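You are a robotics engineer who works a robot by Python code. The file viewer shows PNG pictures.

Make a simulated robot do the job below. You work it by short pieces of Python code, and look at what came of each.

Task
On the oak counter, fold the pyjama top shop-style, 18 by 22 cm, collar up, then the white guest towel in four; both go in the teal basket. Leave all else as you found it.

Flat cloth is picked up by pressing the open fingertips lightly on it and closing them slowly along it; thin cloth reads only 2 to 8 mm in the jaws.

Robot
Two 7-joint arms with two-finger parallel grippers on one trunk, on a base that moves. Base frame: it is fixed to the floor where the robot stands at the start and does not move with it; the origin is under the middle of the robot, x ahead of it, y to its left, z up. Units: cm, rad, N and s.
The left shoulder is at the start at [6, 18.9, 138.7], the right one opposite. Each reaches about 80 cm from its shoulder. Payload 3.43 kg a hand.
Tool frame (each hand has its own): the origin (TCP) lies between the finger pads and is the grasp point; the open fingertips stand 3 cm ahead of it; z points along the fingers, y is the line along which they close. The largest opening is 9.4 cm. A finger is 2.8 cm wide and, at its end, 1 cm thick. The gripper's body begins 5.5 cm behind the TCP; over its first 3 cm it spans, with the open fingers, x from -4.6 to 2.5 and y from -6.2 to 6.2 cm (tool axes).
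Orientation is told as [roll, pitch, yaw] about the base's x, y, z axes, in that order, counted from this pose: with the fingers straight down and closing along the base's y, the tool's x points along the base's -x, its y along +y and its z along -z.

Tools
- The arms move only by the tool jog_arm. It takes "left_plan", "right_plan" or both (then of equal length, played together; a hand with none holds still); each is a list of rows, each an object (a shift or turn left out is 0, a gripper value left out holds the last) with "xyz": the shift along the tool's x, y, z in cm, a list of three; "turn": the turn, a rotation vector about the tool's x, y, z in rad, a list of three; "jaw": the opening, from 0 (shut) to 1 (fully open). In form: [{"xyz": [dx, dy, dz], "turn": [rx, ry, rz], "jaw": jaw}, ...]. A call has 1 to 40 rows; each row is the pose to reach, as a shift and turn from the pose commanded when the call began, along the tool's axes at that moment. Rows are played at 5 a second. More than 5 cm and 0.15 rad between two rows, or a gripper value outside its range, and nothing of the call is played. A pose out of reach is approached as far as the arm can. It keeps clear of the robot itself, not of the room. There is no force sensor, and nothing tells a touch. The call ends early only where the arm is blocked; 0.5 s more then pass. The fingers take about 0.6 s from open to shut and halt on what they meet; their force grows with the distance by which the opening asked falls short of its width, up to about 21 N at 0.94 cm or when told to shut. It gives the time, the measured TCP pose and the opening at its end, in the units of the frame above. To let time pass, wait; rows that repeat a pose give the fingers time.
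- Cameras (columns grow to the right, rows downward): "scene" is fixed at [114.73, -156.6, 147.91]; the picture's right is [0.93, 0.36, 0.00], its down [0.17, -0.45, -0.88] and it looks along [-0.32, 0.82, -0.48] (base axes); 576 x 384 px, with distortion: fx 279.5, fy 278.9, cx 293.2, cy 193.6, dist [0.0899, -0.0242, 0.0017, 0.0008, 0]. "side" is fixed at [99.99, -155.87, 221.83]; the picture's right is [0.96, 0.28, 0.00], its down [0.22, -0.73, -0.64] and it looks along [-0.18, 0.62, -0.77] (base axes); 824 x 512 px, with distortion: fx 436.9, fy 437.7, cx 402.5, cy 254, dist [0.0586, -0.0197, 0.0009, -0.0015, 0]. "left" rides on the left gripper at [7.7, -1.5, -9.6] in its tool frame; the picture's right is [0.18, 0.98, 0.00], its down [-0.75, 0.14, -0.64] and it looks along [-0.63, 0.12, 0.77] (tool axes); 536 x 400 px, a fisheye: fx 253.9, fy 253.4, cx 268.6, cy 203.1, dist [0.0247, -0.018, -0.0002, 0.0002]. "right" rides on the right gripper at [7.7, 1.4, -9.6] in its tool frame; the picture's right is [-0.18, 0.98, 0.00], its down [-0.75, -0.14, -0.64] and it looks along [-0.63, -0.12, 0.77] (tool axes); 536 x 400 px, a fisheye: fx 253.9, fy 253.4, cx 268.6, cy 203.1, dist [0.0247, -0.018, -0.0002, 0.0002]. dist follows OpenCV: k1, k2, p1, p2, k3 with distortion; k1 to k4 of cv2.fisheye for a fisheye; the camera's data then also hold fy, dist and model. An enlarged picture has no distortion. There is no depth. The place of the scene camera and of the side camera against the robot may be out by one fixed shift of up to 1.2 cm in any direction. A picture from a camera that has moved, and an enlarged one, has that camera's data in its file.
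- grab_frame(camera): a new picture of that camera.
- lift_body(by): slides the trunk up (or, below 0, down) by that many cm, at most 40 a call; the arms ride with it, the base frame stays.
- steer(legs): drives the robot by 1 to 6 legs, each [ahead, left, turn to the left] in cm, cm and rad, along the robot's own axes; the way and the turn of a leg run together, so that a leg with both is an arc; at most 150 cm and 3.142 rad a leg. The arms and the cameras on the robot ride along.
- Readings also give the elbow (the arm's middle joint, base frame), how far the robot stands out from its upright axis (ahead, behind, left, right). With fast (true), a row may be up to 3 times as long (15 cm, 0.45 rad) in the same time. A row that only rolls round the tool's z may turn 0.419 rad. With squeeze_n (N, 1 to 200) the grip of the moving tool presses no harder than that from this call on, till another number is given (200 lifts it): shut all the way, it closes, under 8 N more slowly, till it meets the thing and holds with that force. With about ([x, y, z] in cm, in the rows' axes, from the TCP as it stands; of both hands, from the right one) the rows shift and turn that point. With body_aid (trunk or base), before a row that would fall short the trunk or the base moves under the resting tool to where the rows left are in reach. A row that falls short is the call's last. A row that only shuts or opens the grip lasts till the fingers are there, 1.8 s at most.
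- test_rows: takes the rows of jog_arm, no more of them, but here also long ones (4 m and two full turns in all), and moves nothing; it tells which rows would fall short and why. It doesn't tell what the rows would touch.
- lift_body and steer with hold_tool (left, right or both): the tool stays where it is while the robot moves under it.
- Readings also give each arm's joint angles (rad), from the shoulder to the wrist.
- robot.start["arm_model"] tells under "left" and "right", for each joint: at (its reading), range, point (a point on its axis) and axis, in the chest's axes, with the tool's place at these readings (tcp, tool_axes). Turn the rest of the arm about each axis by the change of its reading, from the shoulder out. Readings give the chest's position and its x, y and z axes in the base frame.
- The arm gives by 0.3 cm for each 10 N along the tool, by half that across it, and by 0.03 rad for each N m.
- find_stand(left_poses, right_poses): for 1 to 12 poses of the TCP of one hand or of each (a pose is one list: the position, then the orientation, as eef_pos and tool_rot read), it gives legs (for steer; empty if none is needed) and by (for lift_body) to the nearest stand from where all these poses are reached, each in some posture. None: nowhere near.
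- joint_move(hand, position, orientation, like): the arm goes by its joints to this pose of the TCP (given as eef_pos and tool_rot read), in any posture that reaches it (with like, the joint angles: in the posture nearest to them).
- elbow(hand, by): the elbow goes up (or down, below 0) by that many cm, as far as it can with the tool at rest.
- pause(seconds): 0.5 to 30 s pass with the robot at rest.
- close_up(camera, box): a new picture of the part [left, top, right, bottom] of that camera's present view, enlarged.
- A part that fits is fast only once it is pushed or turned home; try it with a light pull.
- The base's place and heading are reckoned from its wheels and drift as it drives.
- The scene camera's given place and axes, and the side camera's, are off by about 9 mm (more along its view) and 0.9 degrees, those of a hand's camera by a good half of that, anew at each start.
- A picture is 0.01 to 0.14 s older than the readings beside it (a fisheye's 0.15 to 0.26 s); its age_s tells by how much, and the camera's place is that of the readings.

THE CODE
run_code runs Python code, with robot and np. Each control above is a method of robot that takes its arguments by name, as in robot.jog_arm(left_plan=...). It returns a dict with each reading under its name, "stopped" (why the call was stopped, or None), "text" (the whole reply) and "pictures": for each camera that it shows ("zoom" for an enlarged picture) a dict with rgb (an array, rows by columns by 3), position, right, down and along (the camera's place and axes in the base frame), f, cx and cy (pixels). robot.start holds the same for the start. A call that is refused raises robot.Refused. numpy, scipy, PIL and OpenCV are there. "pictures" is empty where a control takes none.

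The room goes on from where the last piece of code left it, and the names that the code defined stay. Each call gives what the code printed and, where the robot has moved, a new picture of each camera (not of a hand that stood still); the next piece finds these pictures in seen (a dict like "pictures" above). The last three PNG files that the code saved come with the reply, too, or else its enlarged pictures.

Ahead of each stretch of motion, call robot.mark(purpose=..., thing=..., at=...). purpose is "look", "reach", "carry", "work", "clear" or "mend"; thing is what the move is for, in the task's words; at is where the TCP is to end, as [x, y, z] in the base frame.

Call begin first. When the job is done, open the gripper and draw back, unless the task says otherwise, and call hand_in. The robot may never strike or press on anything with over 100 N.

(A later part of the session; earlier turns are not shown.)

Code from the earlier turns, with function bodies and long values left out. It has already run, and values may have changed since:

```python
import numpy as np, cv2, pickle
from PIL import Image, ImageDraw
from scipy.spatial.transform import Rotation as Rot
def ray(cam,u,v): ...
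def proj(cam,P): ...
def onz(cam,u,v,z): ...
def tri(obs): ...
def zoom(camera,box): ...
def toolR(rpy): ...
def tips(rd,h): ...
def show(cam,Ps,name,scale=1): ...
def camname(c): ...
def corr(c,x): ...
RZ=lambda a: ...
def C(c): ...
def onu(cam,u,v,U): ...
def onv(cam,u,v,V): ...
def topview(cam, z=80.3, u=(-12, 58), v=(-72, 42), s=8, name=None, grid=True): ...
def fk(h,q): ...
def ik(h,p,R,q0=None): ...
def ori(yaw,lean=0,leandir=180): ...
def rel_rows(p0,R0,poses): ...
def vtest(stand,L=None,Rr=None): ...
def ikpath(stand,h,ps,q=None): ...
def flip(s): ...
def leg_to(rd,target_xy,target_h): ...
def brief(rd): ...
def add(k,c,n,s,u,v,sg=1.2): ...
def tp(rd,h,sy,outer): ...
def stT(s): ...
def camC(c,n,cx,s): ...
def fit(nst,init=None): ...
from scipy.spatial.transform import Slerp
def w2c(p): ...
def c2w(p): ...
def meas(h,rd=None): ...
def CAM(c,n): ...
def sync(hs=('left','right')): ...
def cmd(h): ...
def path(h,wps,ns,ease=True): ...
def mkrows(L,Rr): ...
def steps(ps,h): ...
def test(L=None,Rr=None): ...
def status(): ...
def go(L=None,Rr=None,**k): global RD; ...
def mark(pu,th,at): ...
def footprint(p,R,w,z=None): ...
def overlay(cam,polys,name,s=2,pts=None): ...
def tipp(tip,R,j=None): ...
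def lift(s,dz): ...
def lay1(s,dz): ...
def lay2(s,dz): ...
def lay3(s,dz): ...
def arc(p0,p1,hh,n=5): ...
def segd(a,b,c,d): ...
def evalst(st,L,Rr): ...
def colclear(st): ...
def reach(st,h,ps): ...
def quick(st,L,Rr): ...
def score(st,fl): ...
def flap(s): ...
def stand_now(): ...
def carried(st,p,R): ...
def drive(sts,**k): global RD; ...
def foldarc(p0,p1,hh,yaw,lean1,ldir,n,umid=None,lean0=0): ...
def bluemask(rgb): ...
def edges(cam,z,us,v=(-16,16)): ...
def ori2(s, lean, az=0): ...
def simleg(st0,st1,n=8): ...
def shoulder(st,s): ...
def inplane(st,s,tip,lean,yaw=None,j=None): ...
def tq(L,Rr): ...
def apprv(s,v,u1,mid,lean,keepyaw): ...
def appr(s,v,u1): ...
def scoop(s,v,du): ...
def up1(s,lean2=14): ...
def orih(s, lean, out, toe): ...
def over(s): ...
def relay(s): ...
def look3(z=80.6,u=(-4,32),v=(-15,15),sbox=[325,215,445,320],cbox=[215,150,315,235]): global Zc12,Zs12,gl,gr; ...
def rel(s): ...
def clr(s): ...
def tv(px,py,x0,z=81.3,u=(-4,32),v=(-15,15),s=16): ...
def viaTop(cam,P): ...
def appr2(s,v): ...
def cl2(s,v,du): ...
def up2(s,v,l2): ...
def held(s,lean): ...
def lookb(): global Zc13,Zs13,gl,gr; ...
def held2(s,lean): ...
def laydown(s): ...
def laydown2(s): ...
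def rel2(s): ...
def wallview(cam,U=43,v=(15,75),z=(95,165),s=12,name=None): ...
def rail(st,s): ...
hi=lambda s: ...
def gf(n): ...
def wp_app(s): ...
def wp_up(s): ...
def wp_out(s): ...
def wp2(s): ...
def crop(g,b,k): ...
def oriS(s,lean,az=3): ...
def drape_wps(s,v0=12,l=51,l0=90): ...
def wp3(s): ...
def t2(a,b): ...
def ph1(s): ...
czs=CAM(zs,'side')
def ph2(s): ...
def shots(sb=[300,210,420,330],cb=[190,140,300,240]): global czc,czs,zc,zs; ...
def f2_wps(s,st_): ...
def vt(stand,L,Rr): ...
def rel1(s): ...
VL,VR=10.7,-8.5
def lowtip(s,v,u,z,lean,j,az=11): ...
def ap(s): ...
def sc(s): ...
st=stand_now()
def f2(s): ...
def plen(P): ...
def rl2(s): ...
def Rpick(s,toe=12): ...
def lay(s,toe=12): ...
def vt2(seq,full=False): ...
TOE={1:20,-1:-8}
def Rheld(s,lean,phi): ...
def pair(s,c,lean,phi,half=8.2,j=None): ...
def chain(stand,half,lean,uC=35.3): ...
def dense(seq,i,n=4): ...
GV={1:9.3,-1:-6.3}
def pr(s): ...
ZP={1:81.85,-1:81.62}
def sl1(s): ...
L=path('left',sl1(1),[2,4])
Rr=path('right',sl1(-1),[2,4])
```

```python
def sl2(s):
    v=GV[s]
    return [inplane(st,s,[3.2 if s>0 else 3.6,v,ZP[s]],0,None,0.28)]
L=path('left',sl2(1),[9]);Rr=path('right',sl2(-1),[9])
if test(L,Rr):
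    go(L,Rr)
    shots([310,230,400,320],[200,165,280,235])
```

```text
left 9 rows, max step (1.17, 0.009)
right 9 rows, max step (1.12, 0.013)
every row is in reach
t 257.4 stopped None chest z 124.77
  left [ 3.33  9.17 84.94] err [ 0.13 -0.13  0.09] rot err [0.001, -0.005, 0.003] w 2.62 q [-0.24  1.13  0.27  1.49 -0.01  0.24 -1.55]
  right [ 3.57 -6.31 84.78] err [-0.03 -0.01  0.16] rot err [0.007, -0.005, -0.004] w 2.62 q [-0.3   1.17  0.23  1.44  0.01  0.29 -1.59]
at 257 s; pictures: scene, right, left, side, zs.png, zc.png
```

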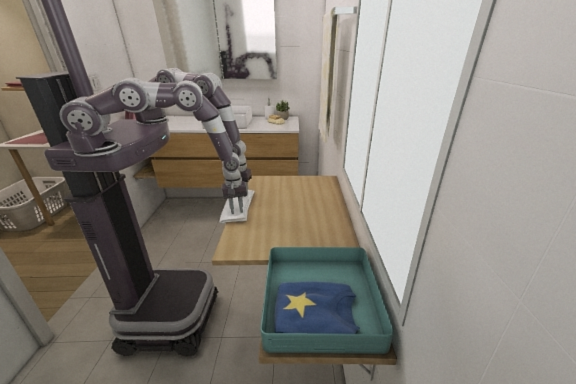

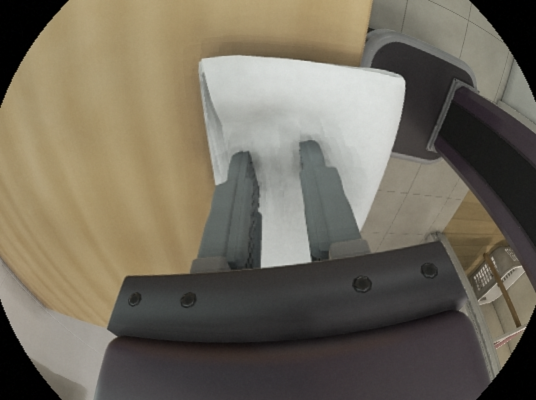

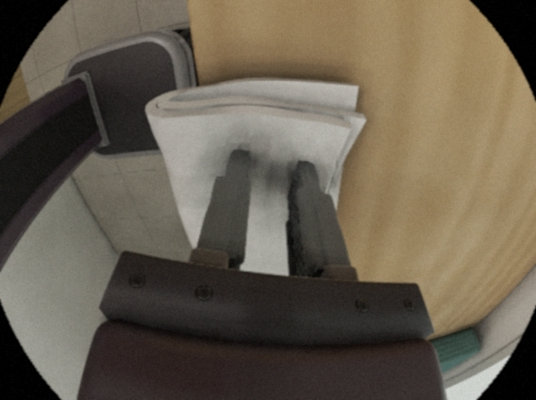

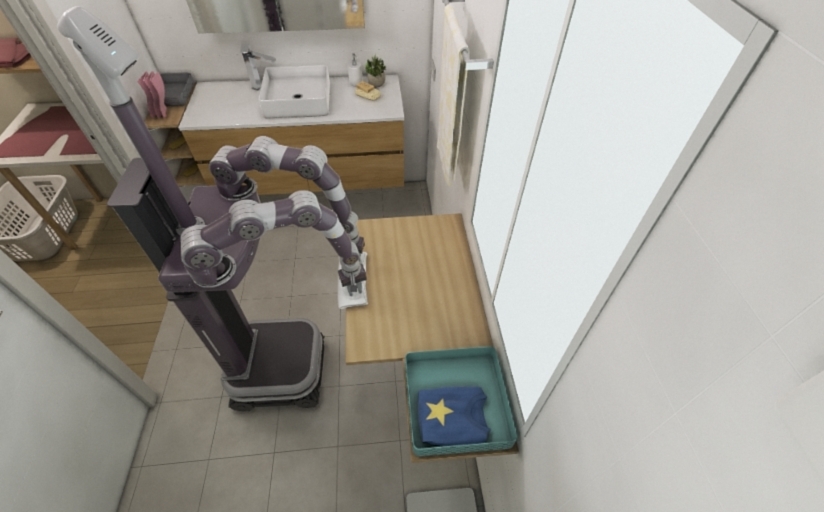

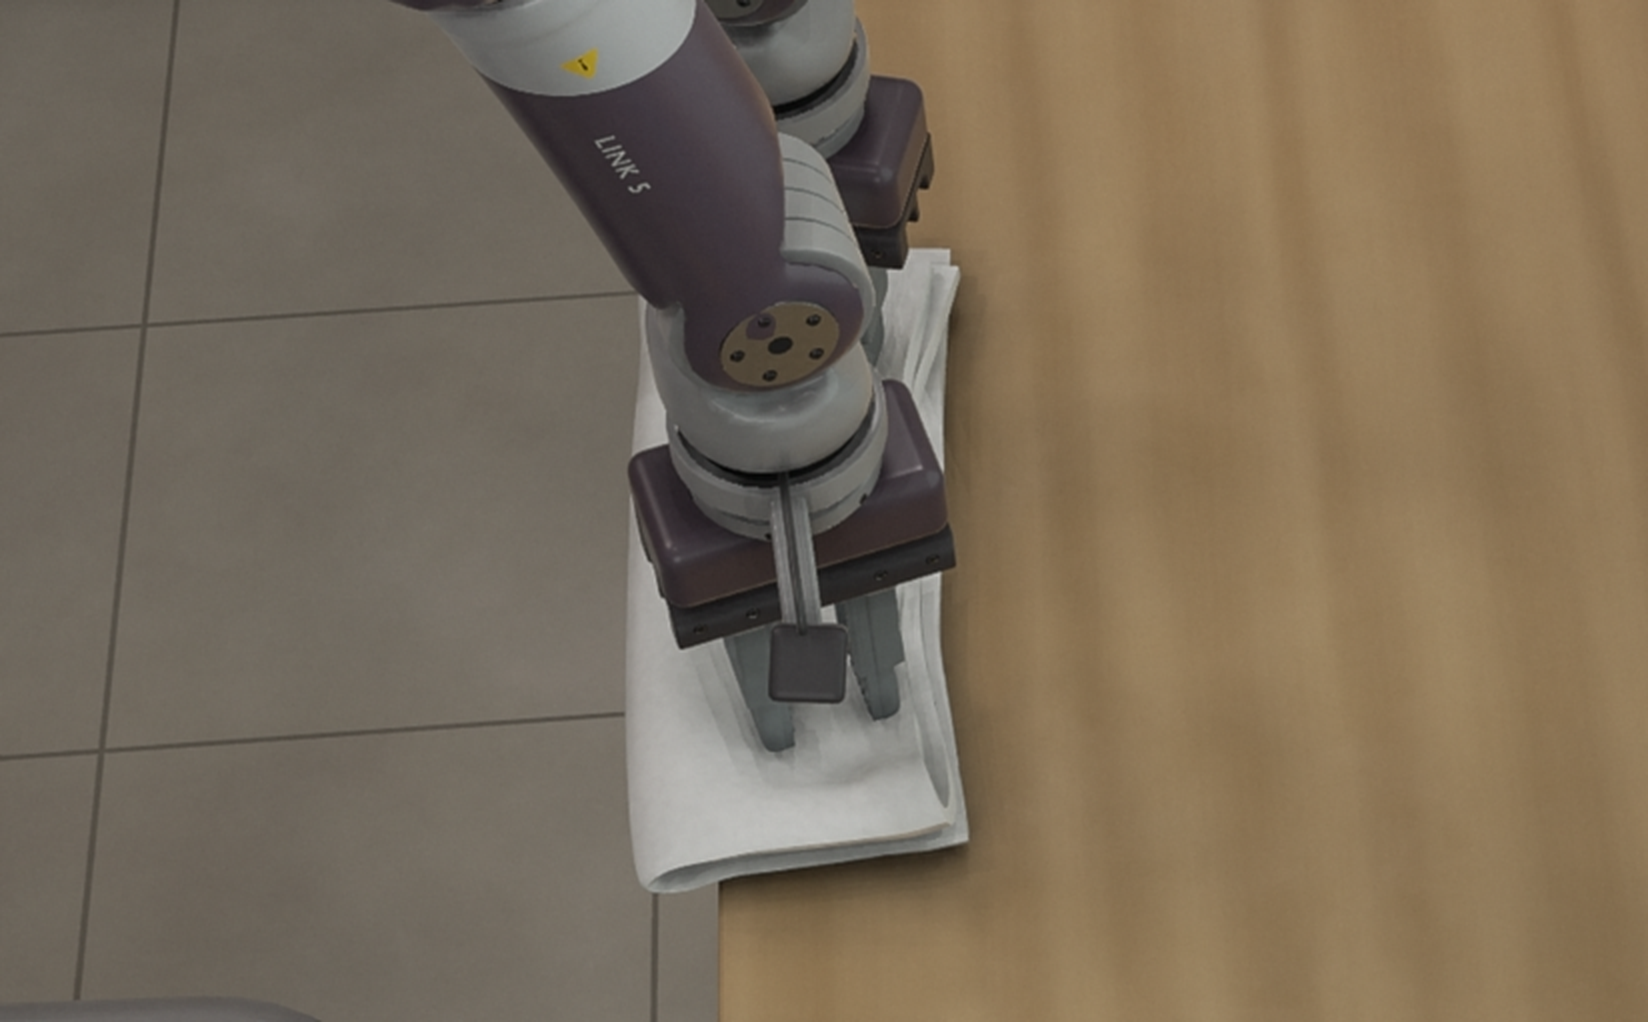

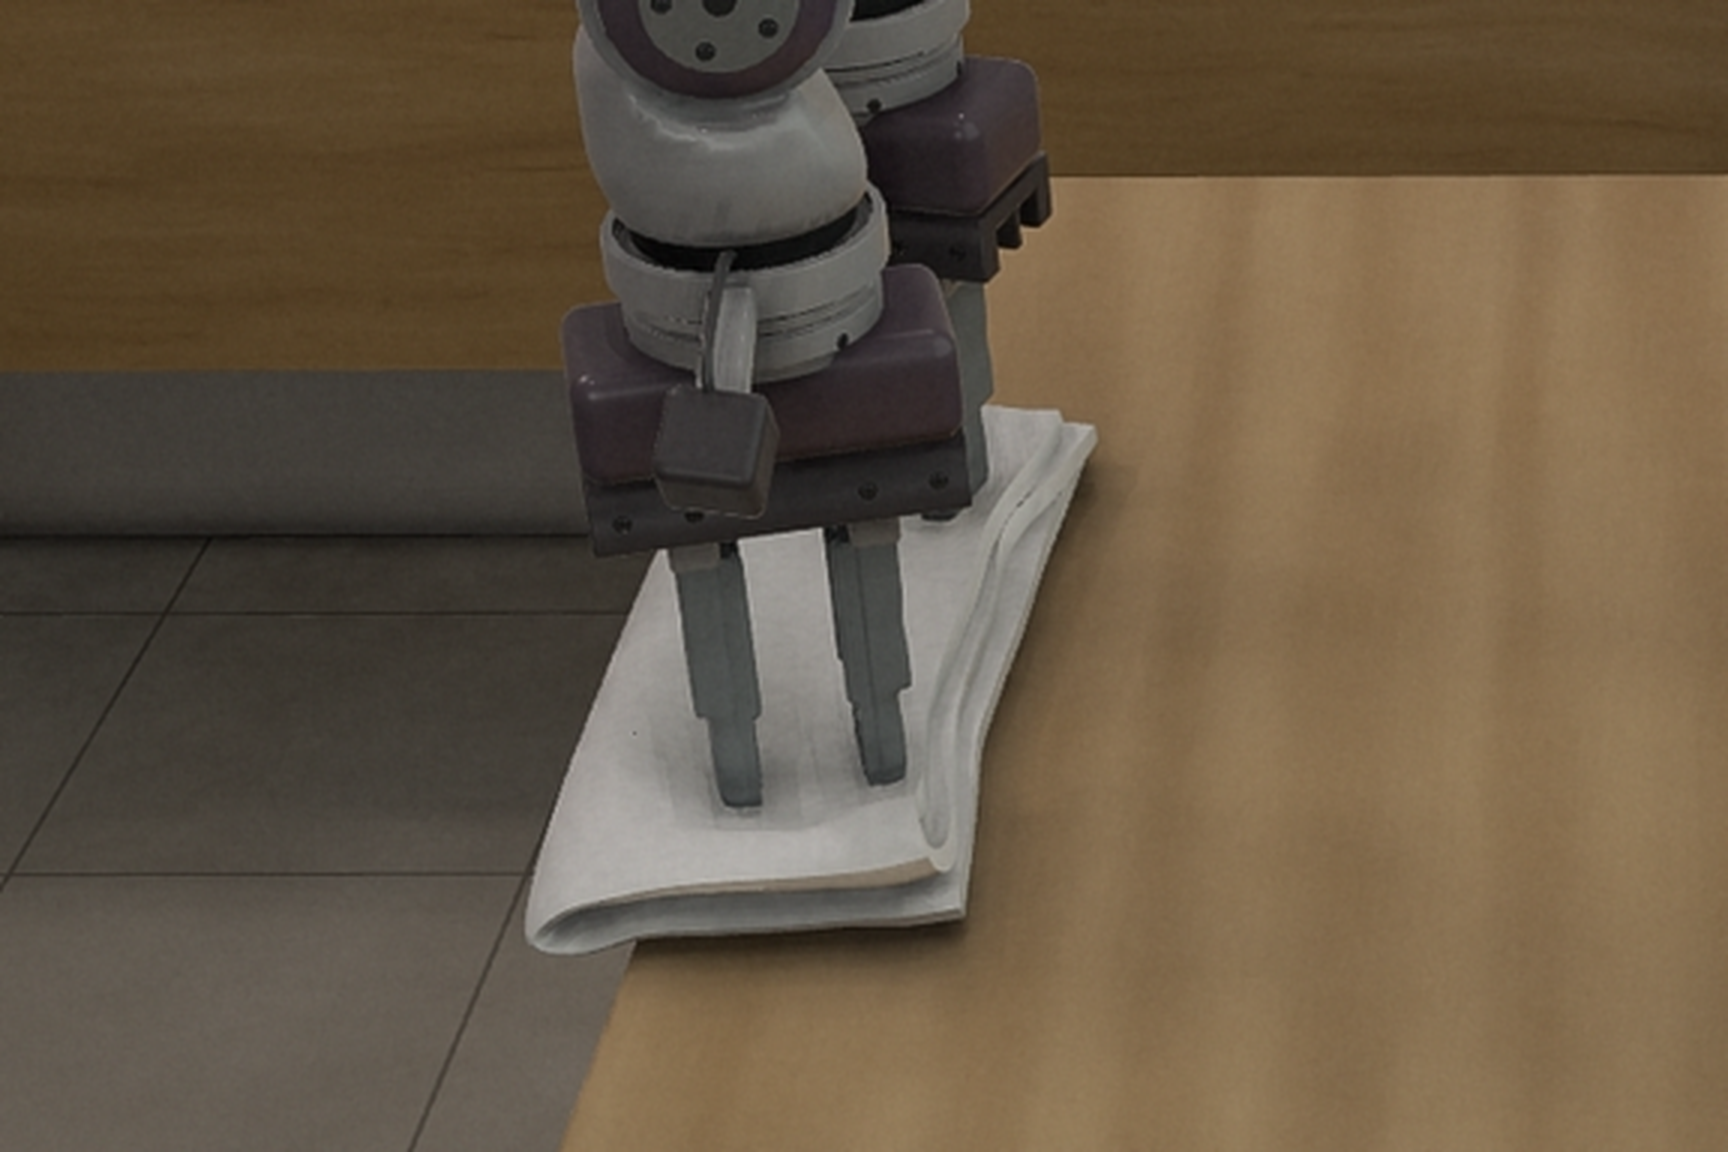

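```python
print('spine',[onz(czs,x/2,y/2,81.0).round(2) for x,y in[(640,310),(632,440),(626,600),(626,740),(638,870)]])
print('crease end',t2((650,885),(532,938)),t2((968,840),(963,910)),'hem far',t2((959,267),(1095,427)))
TOE={1:18,-1:-8}
def lowt(s,v,u,z,lean,j): return lowtip(s,v,u,z,lean,j,az=TOE[s])
def ap2(s):
    v=GV[s];ut=-0.9 if s>0 else -0.65
    t=np.tan(np.radians(TOE[s]))*s
    return [inplane(st,s,[2.9,v,84.6],2,None,0.34),inplane(st,s,[-1.2,v+0.8*s,86.2],26,None,0.5),inplane(st,s,[-4.2,v+0.8*s,84.6],48,None,0.62),
            lowt(s,v+4.3*t,-5.2,78.0,61,0.68),lowt(s,v,ut,77.7,68,0.68)]
L=path('left',ap2(1),[2,4,4,4,4]);Rr=path('right',ap2(-1),[2,4,4,4,4])
for a,b in zip(L,Rr):
    o=[]
    for c in(a,b):
        R=c[1];up=R[:,1] if (R[0,1]+R[2,1])>0 else -R[:,1];t=c[0]+3*R[:,2];o+=[(t-up*4.7*c[2]).round(1),(t+up*4.7*c[2]).round(1)]
    print(*o)
test(L,Rr)
```

```text
spine [array([-2.91, 12.44, 81.  ]), array([-3.13,  6.34, 81.  ]), array([-3.25, -0.83, 81.  ]), array([-3.17, -6.82, 81.  ]), array([ -2.7 , -12.18,  81.  ])]
crease end (array([ -2.42, -12.67,  80.7 ]), [0.1, 0.1]) (array([  8.39, -11.95,  80.99]), [0.01, 0.01]) hem far (array([ 8.87, 12.62, 81.99]), [0.03, 0.03])
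[ 1.7  9.7 83.2] [ 4.5  8.9 83.3] [ 2.  -6.7 83.1] [ 4.8 -5.9 83.2]
[ 1.4  9.7 84.5] [ 4.4  8.9 84.7] [ 1.4 -6.8 84.5] [ 4.4 -5.8 84.7]
[ 0.7  9.8 84.9] [ 4.1  8.9 85.4] [ 0.6 -6.9 84.9] [ 4.  -5.9 85.4]
[-0.6 10.1 85.1] [ 3.1  9.2 86.1] [-0.7 -7.2 85.1] [ 3.  -6.1 86.1]
[-2.1 10.5 85.2] [ 1.9  9.4 86.7] [-2.1 -7.5 85.2] [ 1.8 -6.3 86.7]
[-3.2 10.6 85.2] [ 0.8  9.6 87.2] [-3.2 -7.7 85.2] [ 0.8 -6.5 87.2]
[-4.2 10.7 84.8] [-0.1  9.6 87.4] [-4.2 -7.8 84.8] [-0.2 -6.5 87.4]
[-5.2 10.7 84.1] [-1.2  9.5 87.3] [-5.2 -7.8 84.1] [-1.2 -6.5 87.3]
[-6.  10.7 83.3] [-2.   9.5 87. ] [-5.9 -7.8 83.3] [-2.1 -6.5 87. ]
[-6.1 10.7 82.4] [-2.3  9.5 86.8] [-6.  -7.7 82.4] [-2.4 -6.5 86.8]
[-5.9 10.7 81.3] [-2.3  9.6 86. ] [-5.8 -7.4 81.3] [-2.2 -6.6 86. ]
[-5.7 10.7 79.9] [-2.3  9.7 84.9] [-5.6 -6.7 79.9] [-2.1 -6.3 84.9]
[-5.4 10.7 78.7] [-2.3  9.7 84. ] [-5.4 -6.  78.7] [-2.1 -6.  84. ]
[-5.2 10.7 78. ] [-2.3  9.7 83.6] [-5.2 -5.7 78. ] [-2.1 -6.1 83.6]
[-4.5 10.5 77.8] [-1.7  9.6 83.5] [-4.5 -5.8 77.8] [-1.6 -6.2 83.5]
[-3.2 10.1 77.7] [-0.6  9.2 83.5] [-3.1 -5.9 77.7] [-0.4 -6.3 83.5]
[-1.8  9.6 77.7] [ 0.6  8.8 83.5] [-1.7 -6.1 77.7] [ 0.9 -6.5 83.5]
[-0.9  9.3 77.7] [ 1.4  8.6 83.6] [-0.6 -6.3 77.7] [ 1.7 -6.6 83.6]
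left 18 rows, max step (1.7, 0.105)
right 18 rows, max step (1.62, 0.13)
every row is in reach
at 257 s; pictures: scene, side
```

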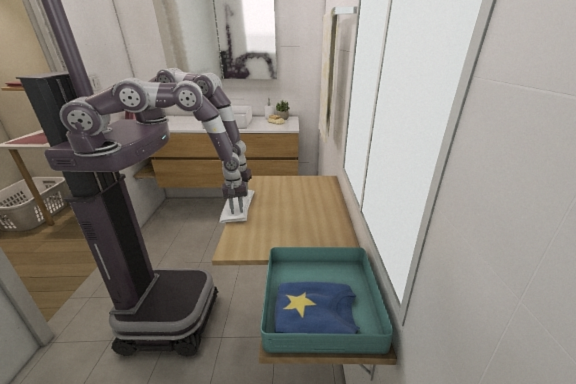

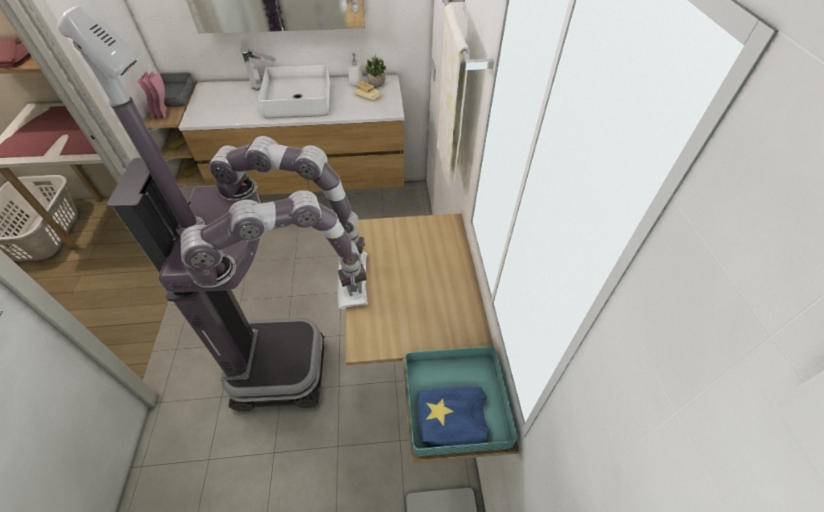

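```python
def ap2(s):
    v=GV[s];ut=-0.95 if s>0 else -0.7;u0=2.55 if s>0 else 3.15
    t=np.tan(np.radians(TOE[s]))*s
    return [inplane(st,s,[u0,v,ZP[s]],0,None,0.28),inplane(st,s,[u0-0.1,v,84.6],2,None,0.30),inplane(st,s,[-1.7,v+0.8*s,86.2],26,None,0.5),inplane(st,s,[-4.5,v+0.8*s,84.6],48,None,0.62),
            lowt(s,v+4.5*t,-5.5,77.9,61,0.70),lowt(s,v,ut,77.6,68,0.70)]
L=path('left',ap2(1),[2,3,4,4,4,4]);Rr=path('right',ap2(-1),[2,3,4,4,4,4])
mark('reach','white guest towel',[-3.4,1.5,82])
if test(L,Rr):
    go(L,Rr)
    zl=zoom('left',[170,60,390,280]);zr=zoom('right',[150,50,390,290])
    Image.fromarray(np.hstack([zl['rgb'],zr['rgb']])).resize((1608,804),Image.LANCZOS).save('z2.png')
    czl=CAM(zl,'left');czr=CAM(zr,'right')
    shots([310,230,400,320],[200,165,280,235])
```

```text
left 21 rows, max step (1.79, 0.105)
right 21 rows, max step (1.98, 0.131)
every row is in reach
t 262.5 stopped None chest z 124.44
  left [-2.39  9.78 81.75] err [ 0.03 -0.   -0.02] rot err [-0.001, 0.002, -0.001] w 6.54 q [-0.23  1.36  0.89  1.37 -0.06 -1.67 -1.6 ]
  right [-2.32 -6.11 81.73] err [-0.08 -0.03 -0.04] rot err [0.003, -0.003, 0.001] w 6.61 q [-0.76  1.41  0.68  1.4   0.81 -1.43 -1.29]
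at 263 s; pictures: scene, right, left, side, z2.png, zs.png, zc.png
```

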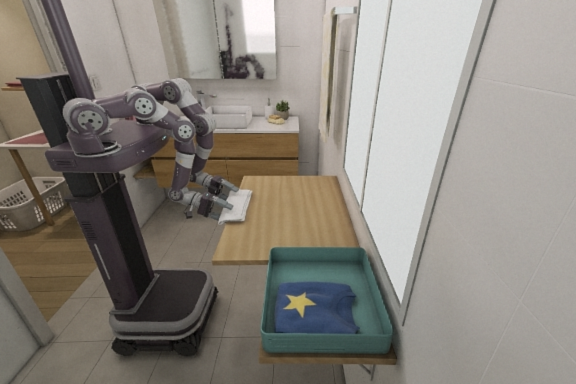

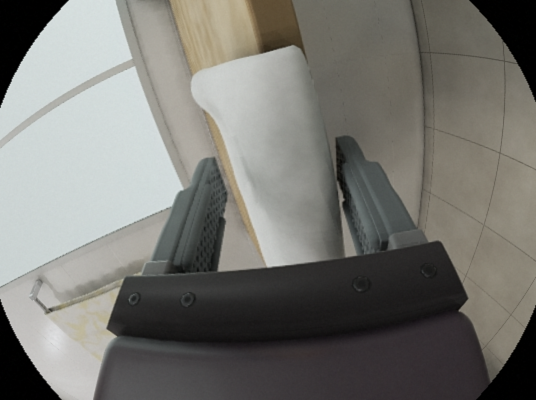

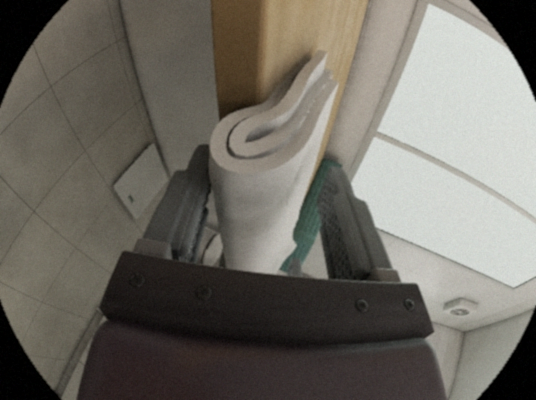

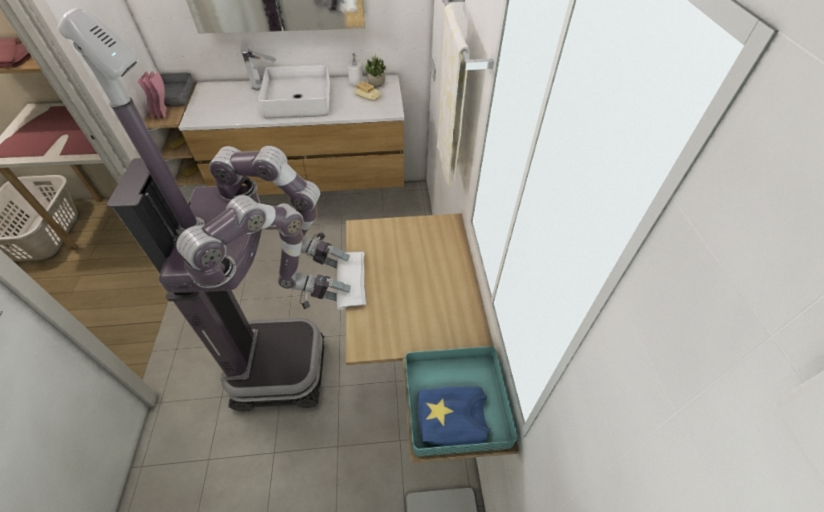

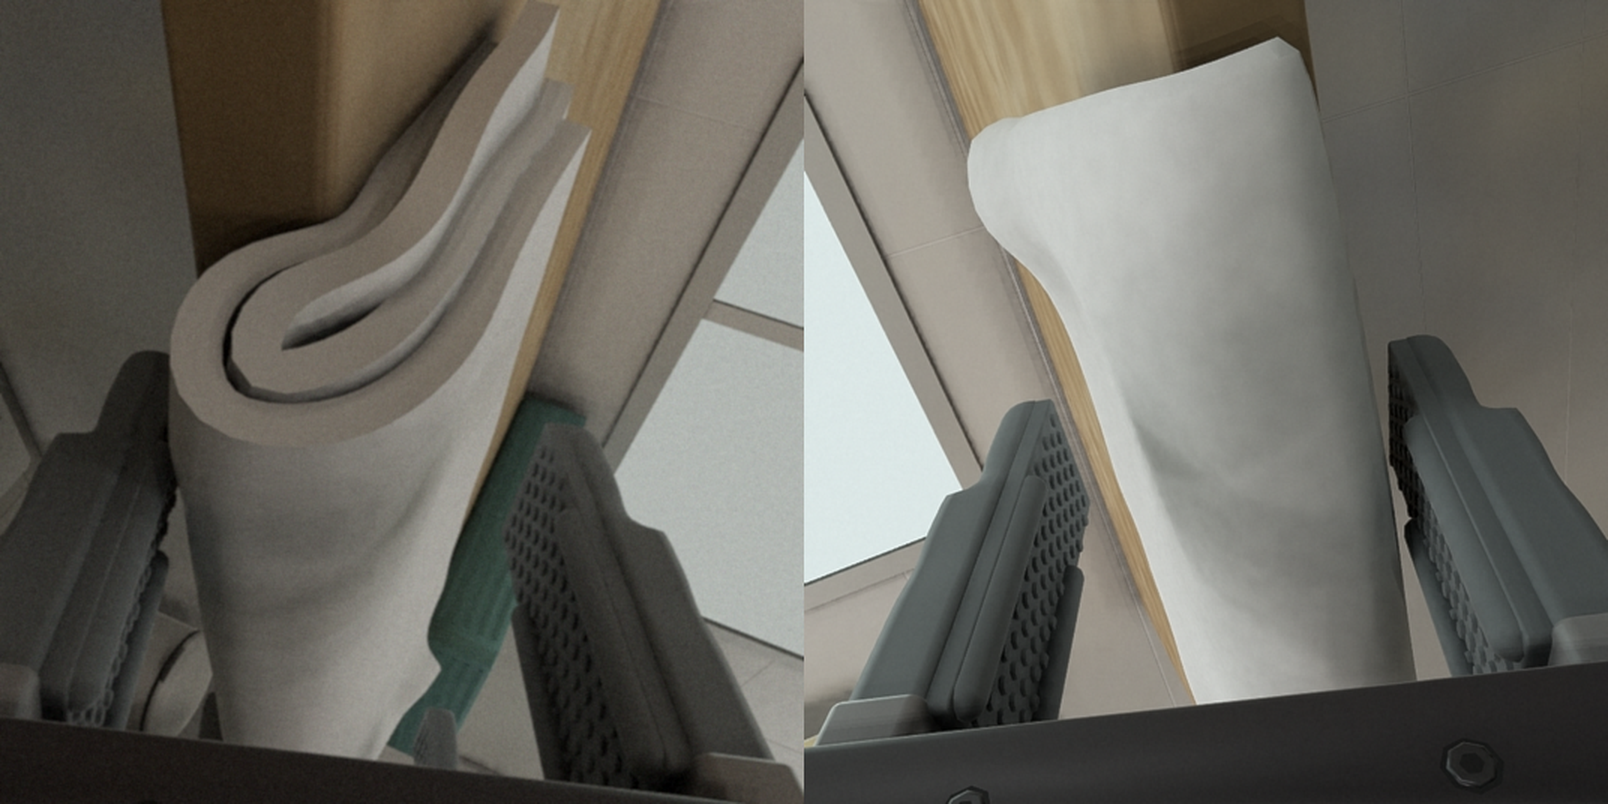

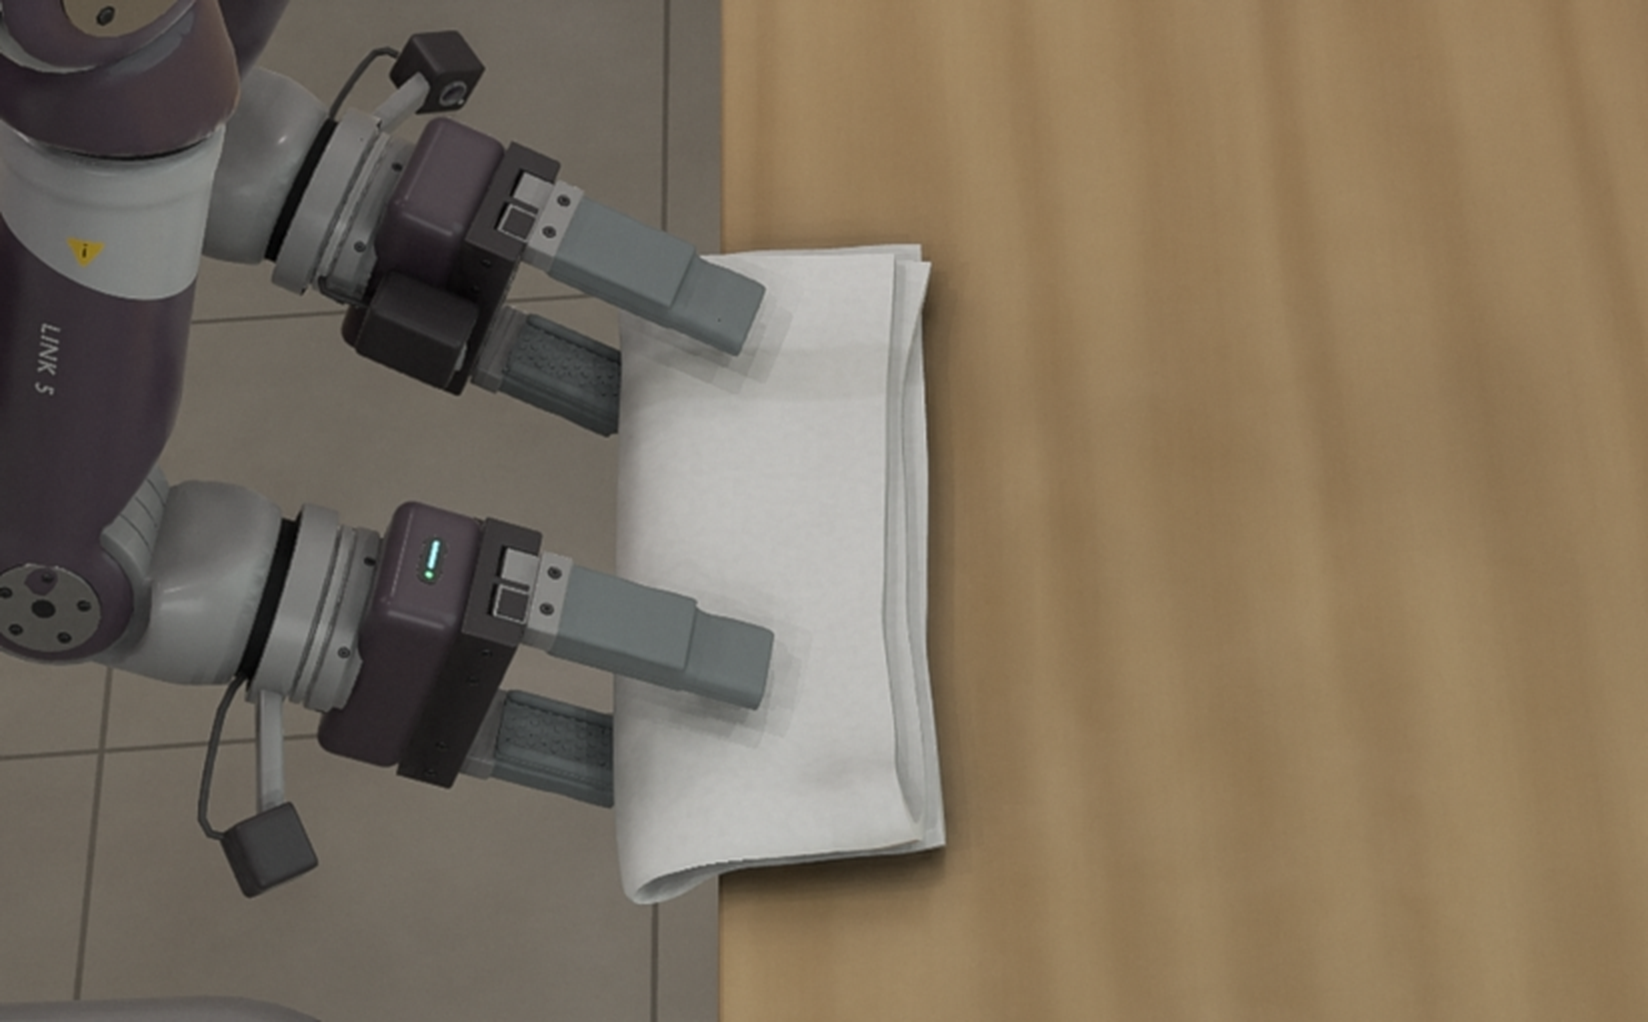

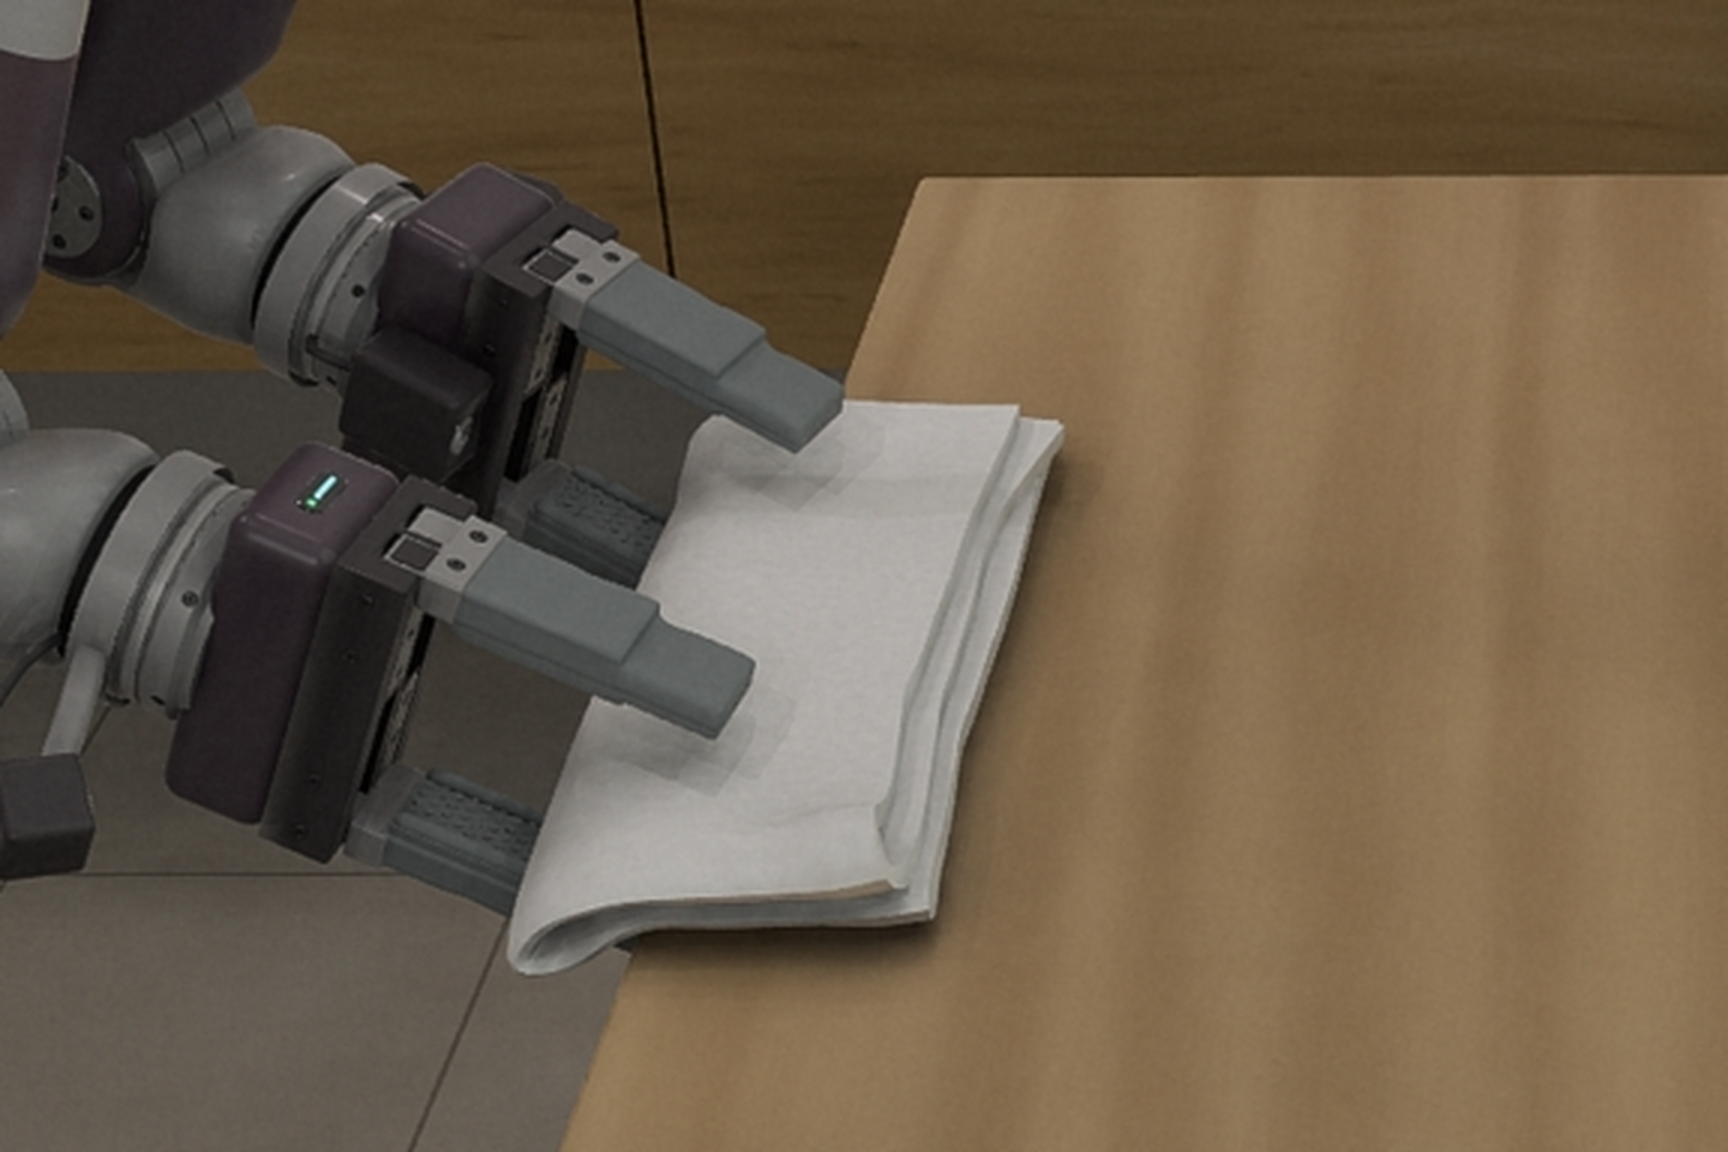

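```python
def cl2(s):
    v=GV[s];ut=-0.9 if s>0 else -0.65
    R=ori2(s,68,TOE[s])
    fin=np.array([ut+0.33,v-0.33*np.tan(np.radians(TOE[s]))*s,80.9])
    return [lowt(s,v,ut-0.05,79.2,68,0.48),lowt(s,v,ut,79.95,68,0.27),tipp(fin,R,0.0),tipp(fin+[0,0,0.12],R,0.0)]
L=path('left',cl2(1),[3,3,3,2]);Rr=path('right',cl2(-1),[3,3,3,2])
if test(L,Rr):
    go(L,Rr,squeeze_n=13)
    zl=zoom('left',[190,50,380,240]);zr=zoom('right',[160,30,370,240])
    Image.fromarray(np.hstack([zl['rgb'],zr['rgb']])).resize((1608,804),Image.LANCZOS).save('z2.png')
    czl=CAM(zl,'left');czr=CAM(zr,'right')
    shots([310,230,400,320],[200,165,280,235])
```

```text
left 11 rows, max step (0.31, 0.0)
right 11 rows, max step (0.31, 0.0)
every row is in reach
t 265.3 stopped None chest z 124.44
  left [-3.13 10.02 82.17] err [ 0.08 -0.04  0.03] rot err [0.001, 0.002, -0.003] w 1.61 q [-0.22  1.34  0.91  1.39 -0.07 -1.69 -1.61]
  right [-3.07 -5.98 82.08] err [ 0.01 -0.02 -0.06] rot err [0.002, 0.002, 0.002] w 1.61 q [-0.79  1.4   0.7   1.42  0.83 -1.43 -1.28]
at 265 s; pictures: scene, right, left, side, z2.png, zs.png, zc.png
```

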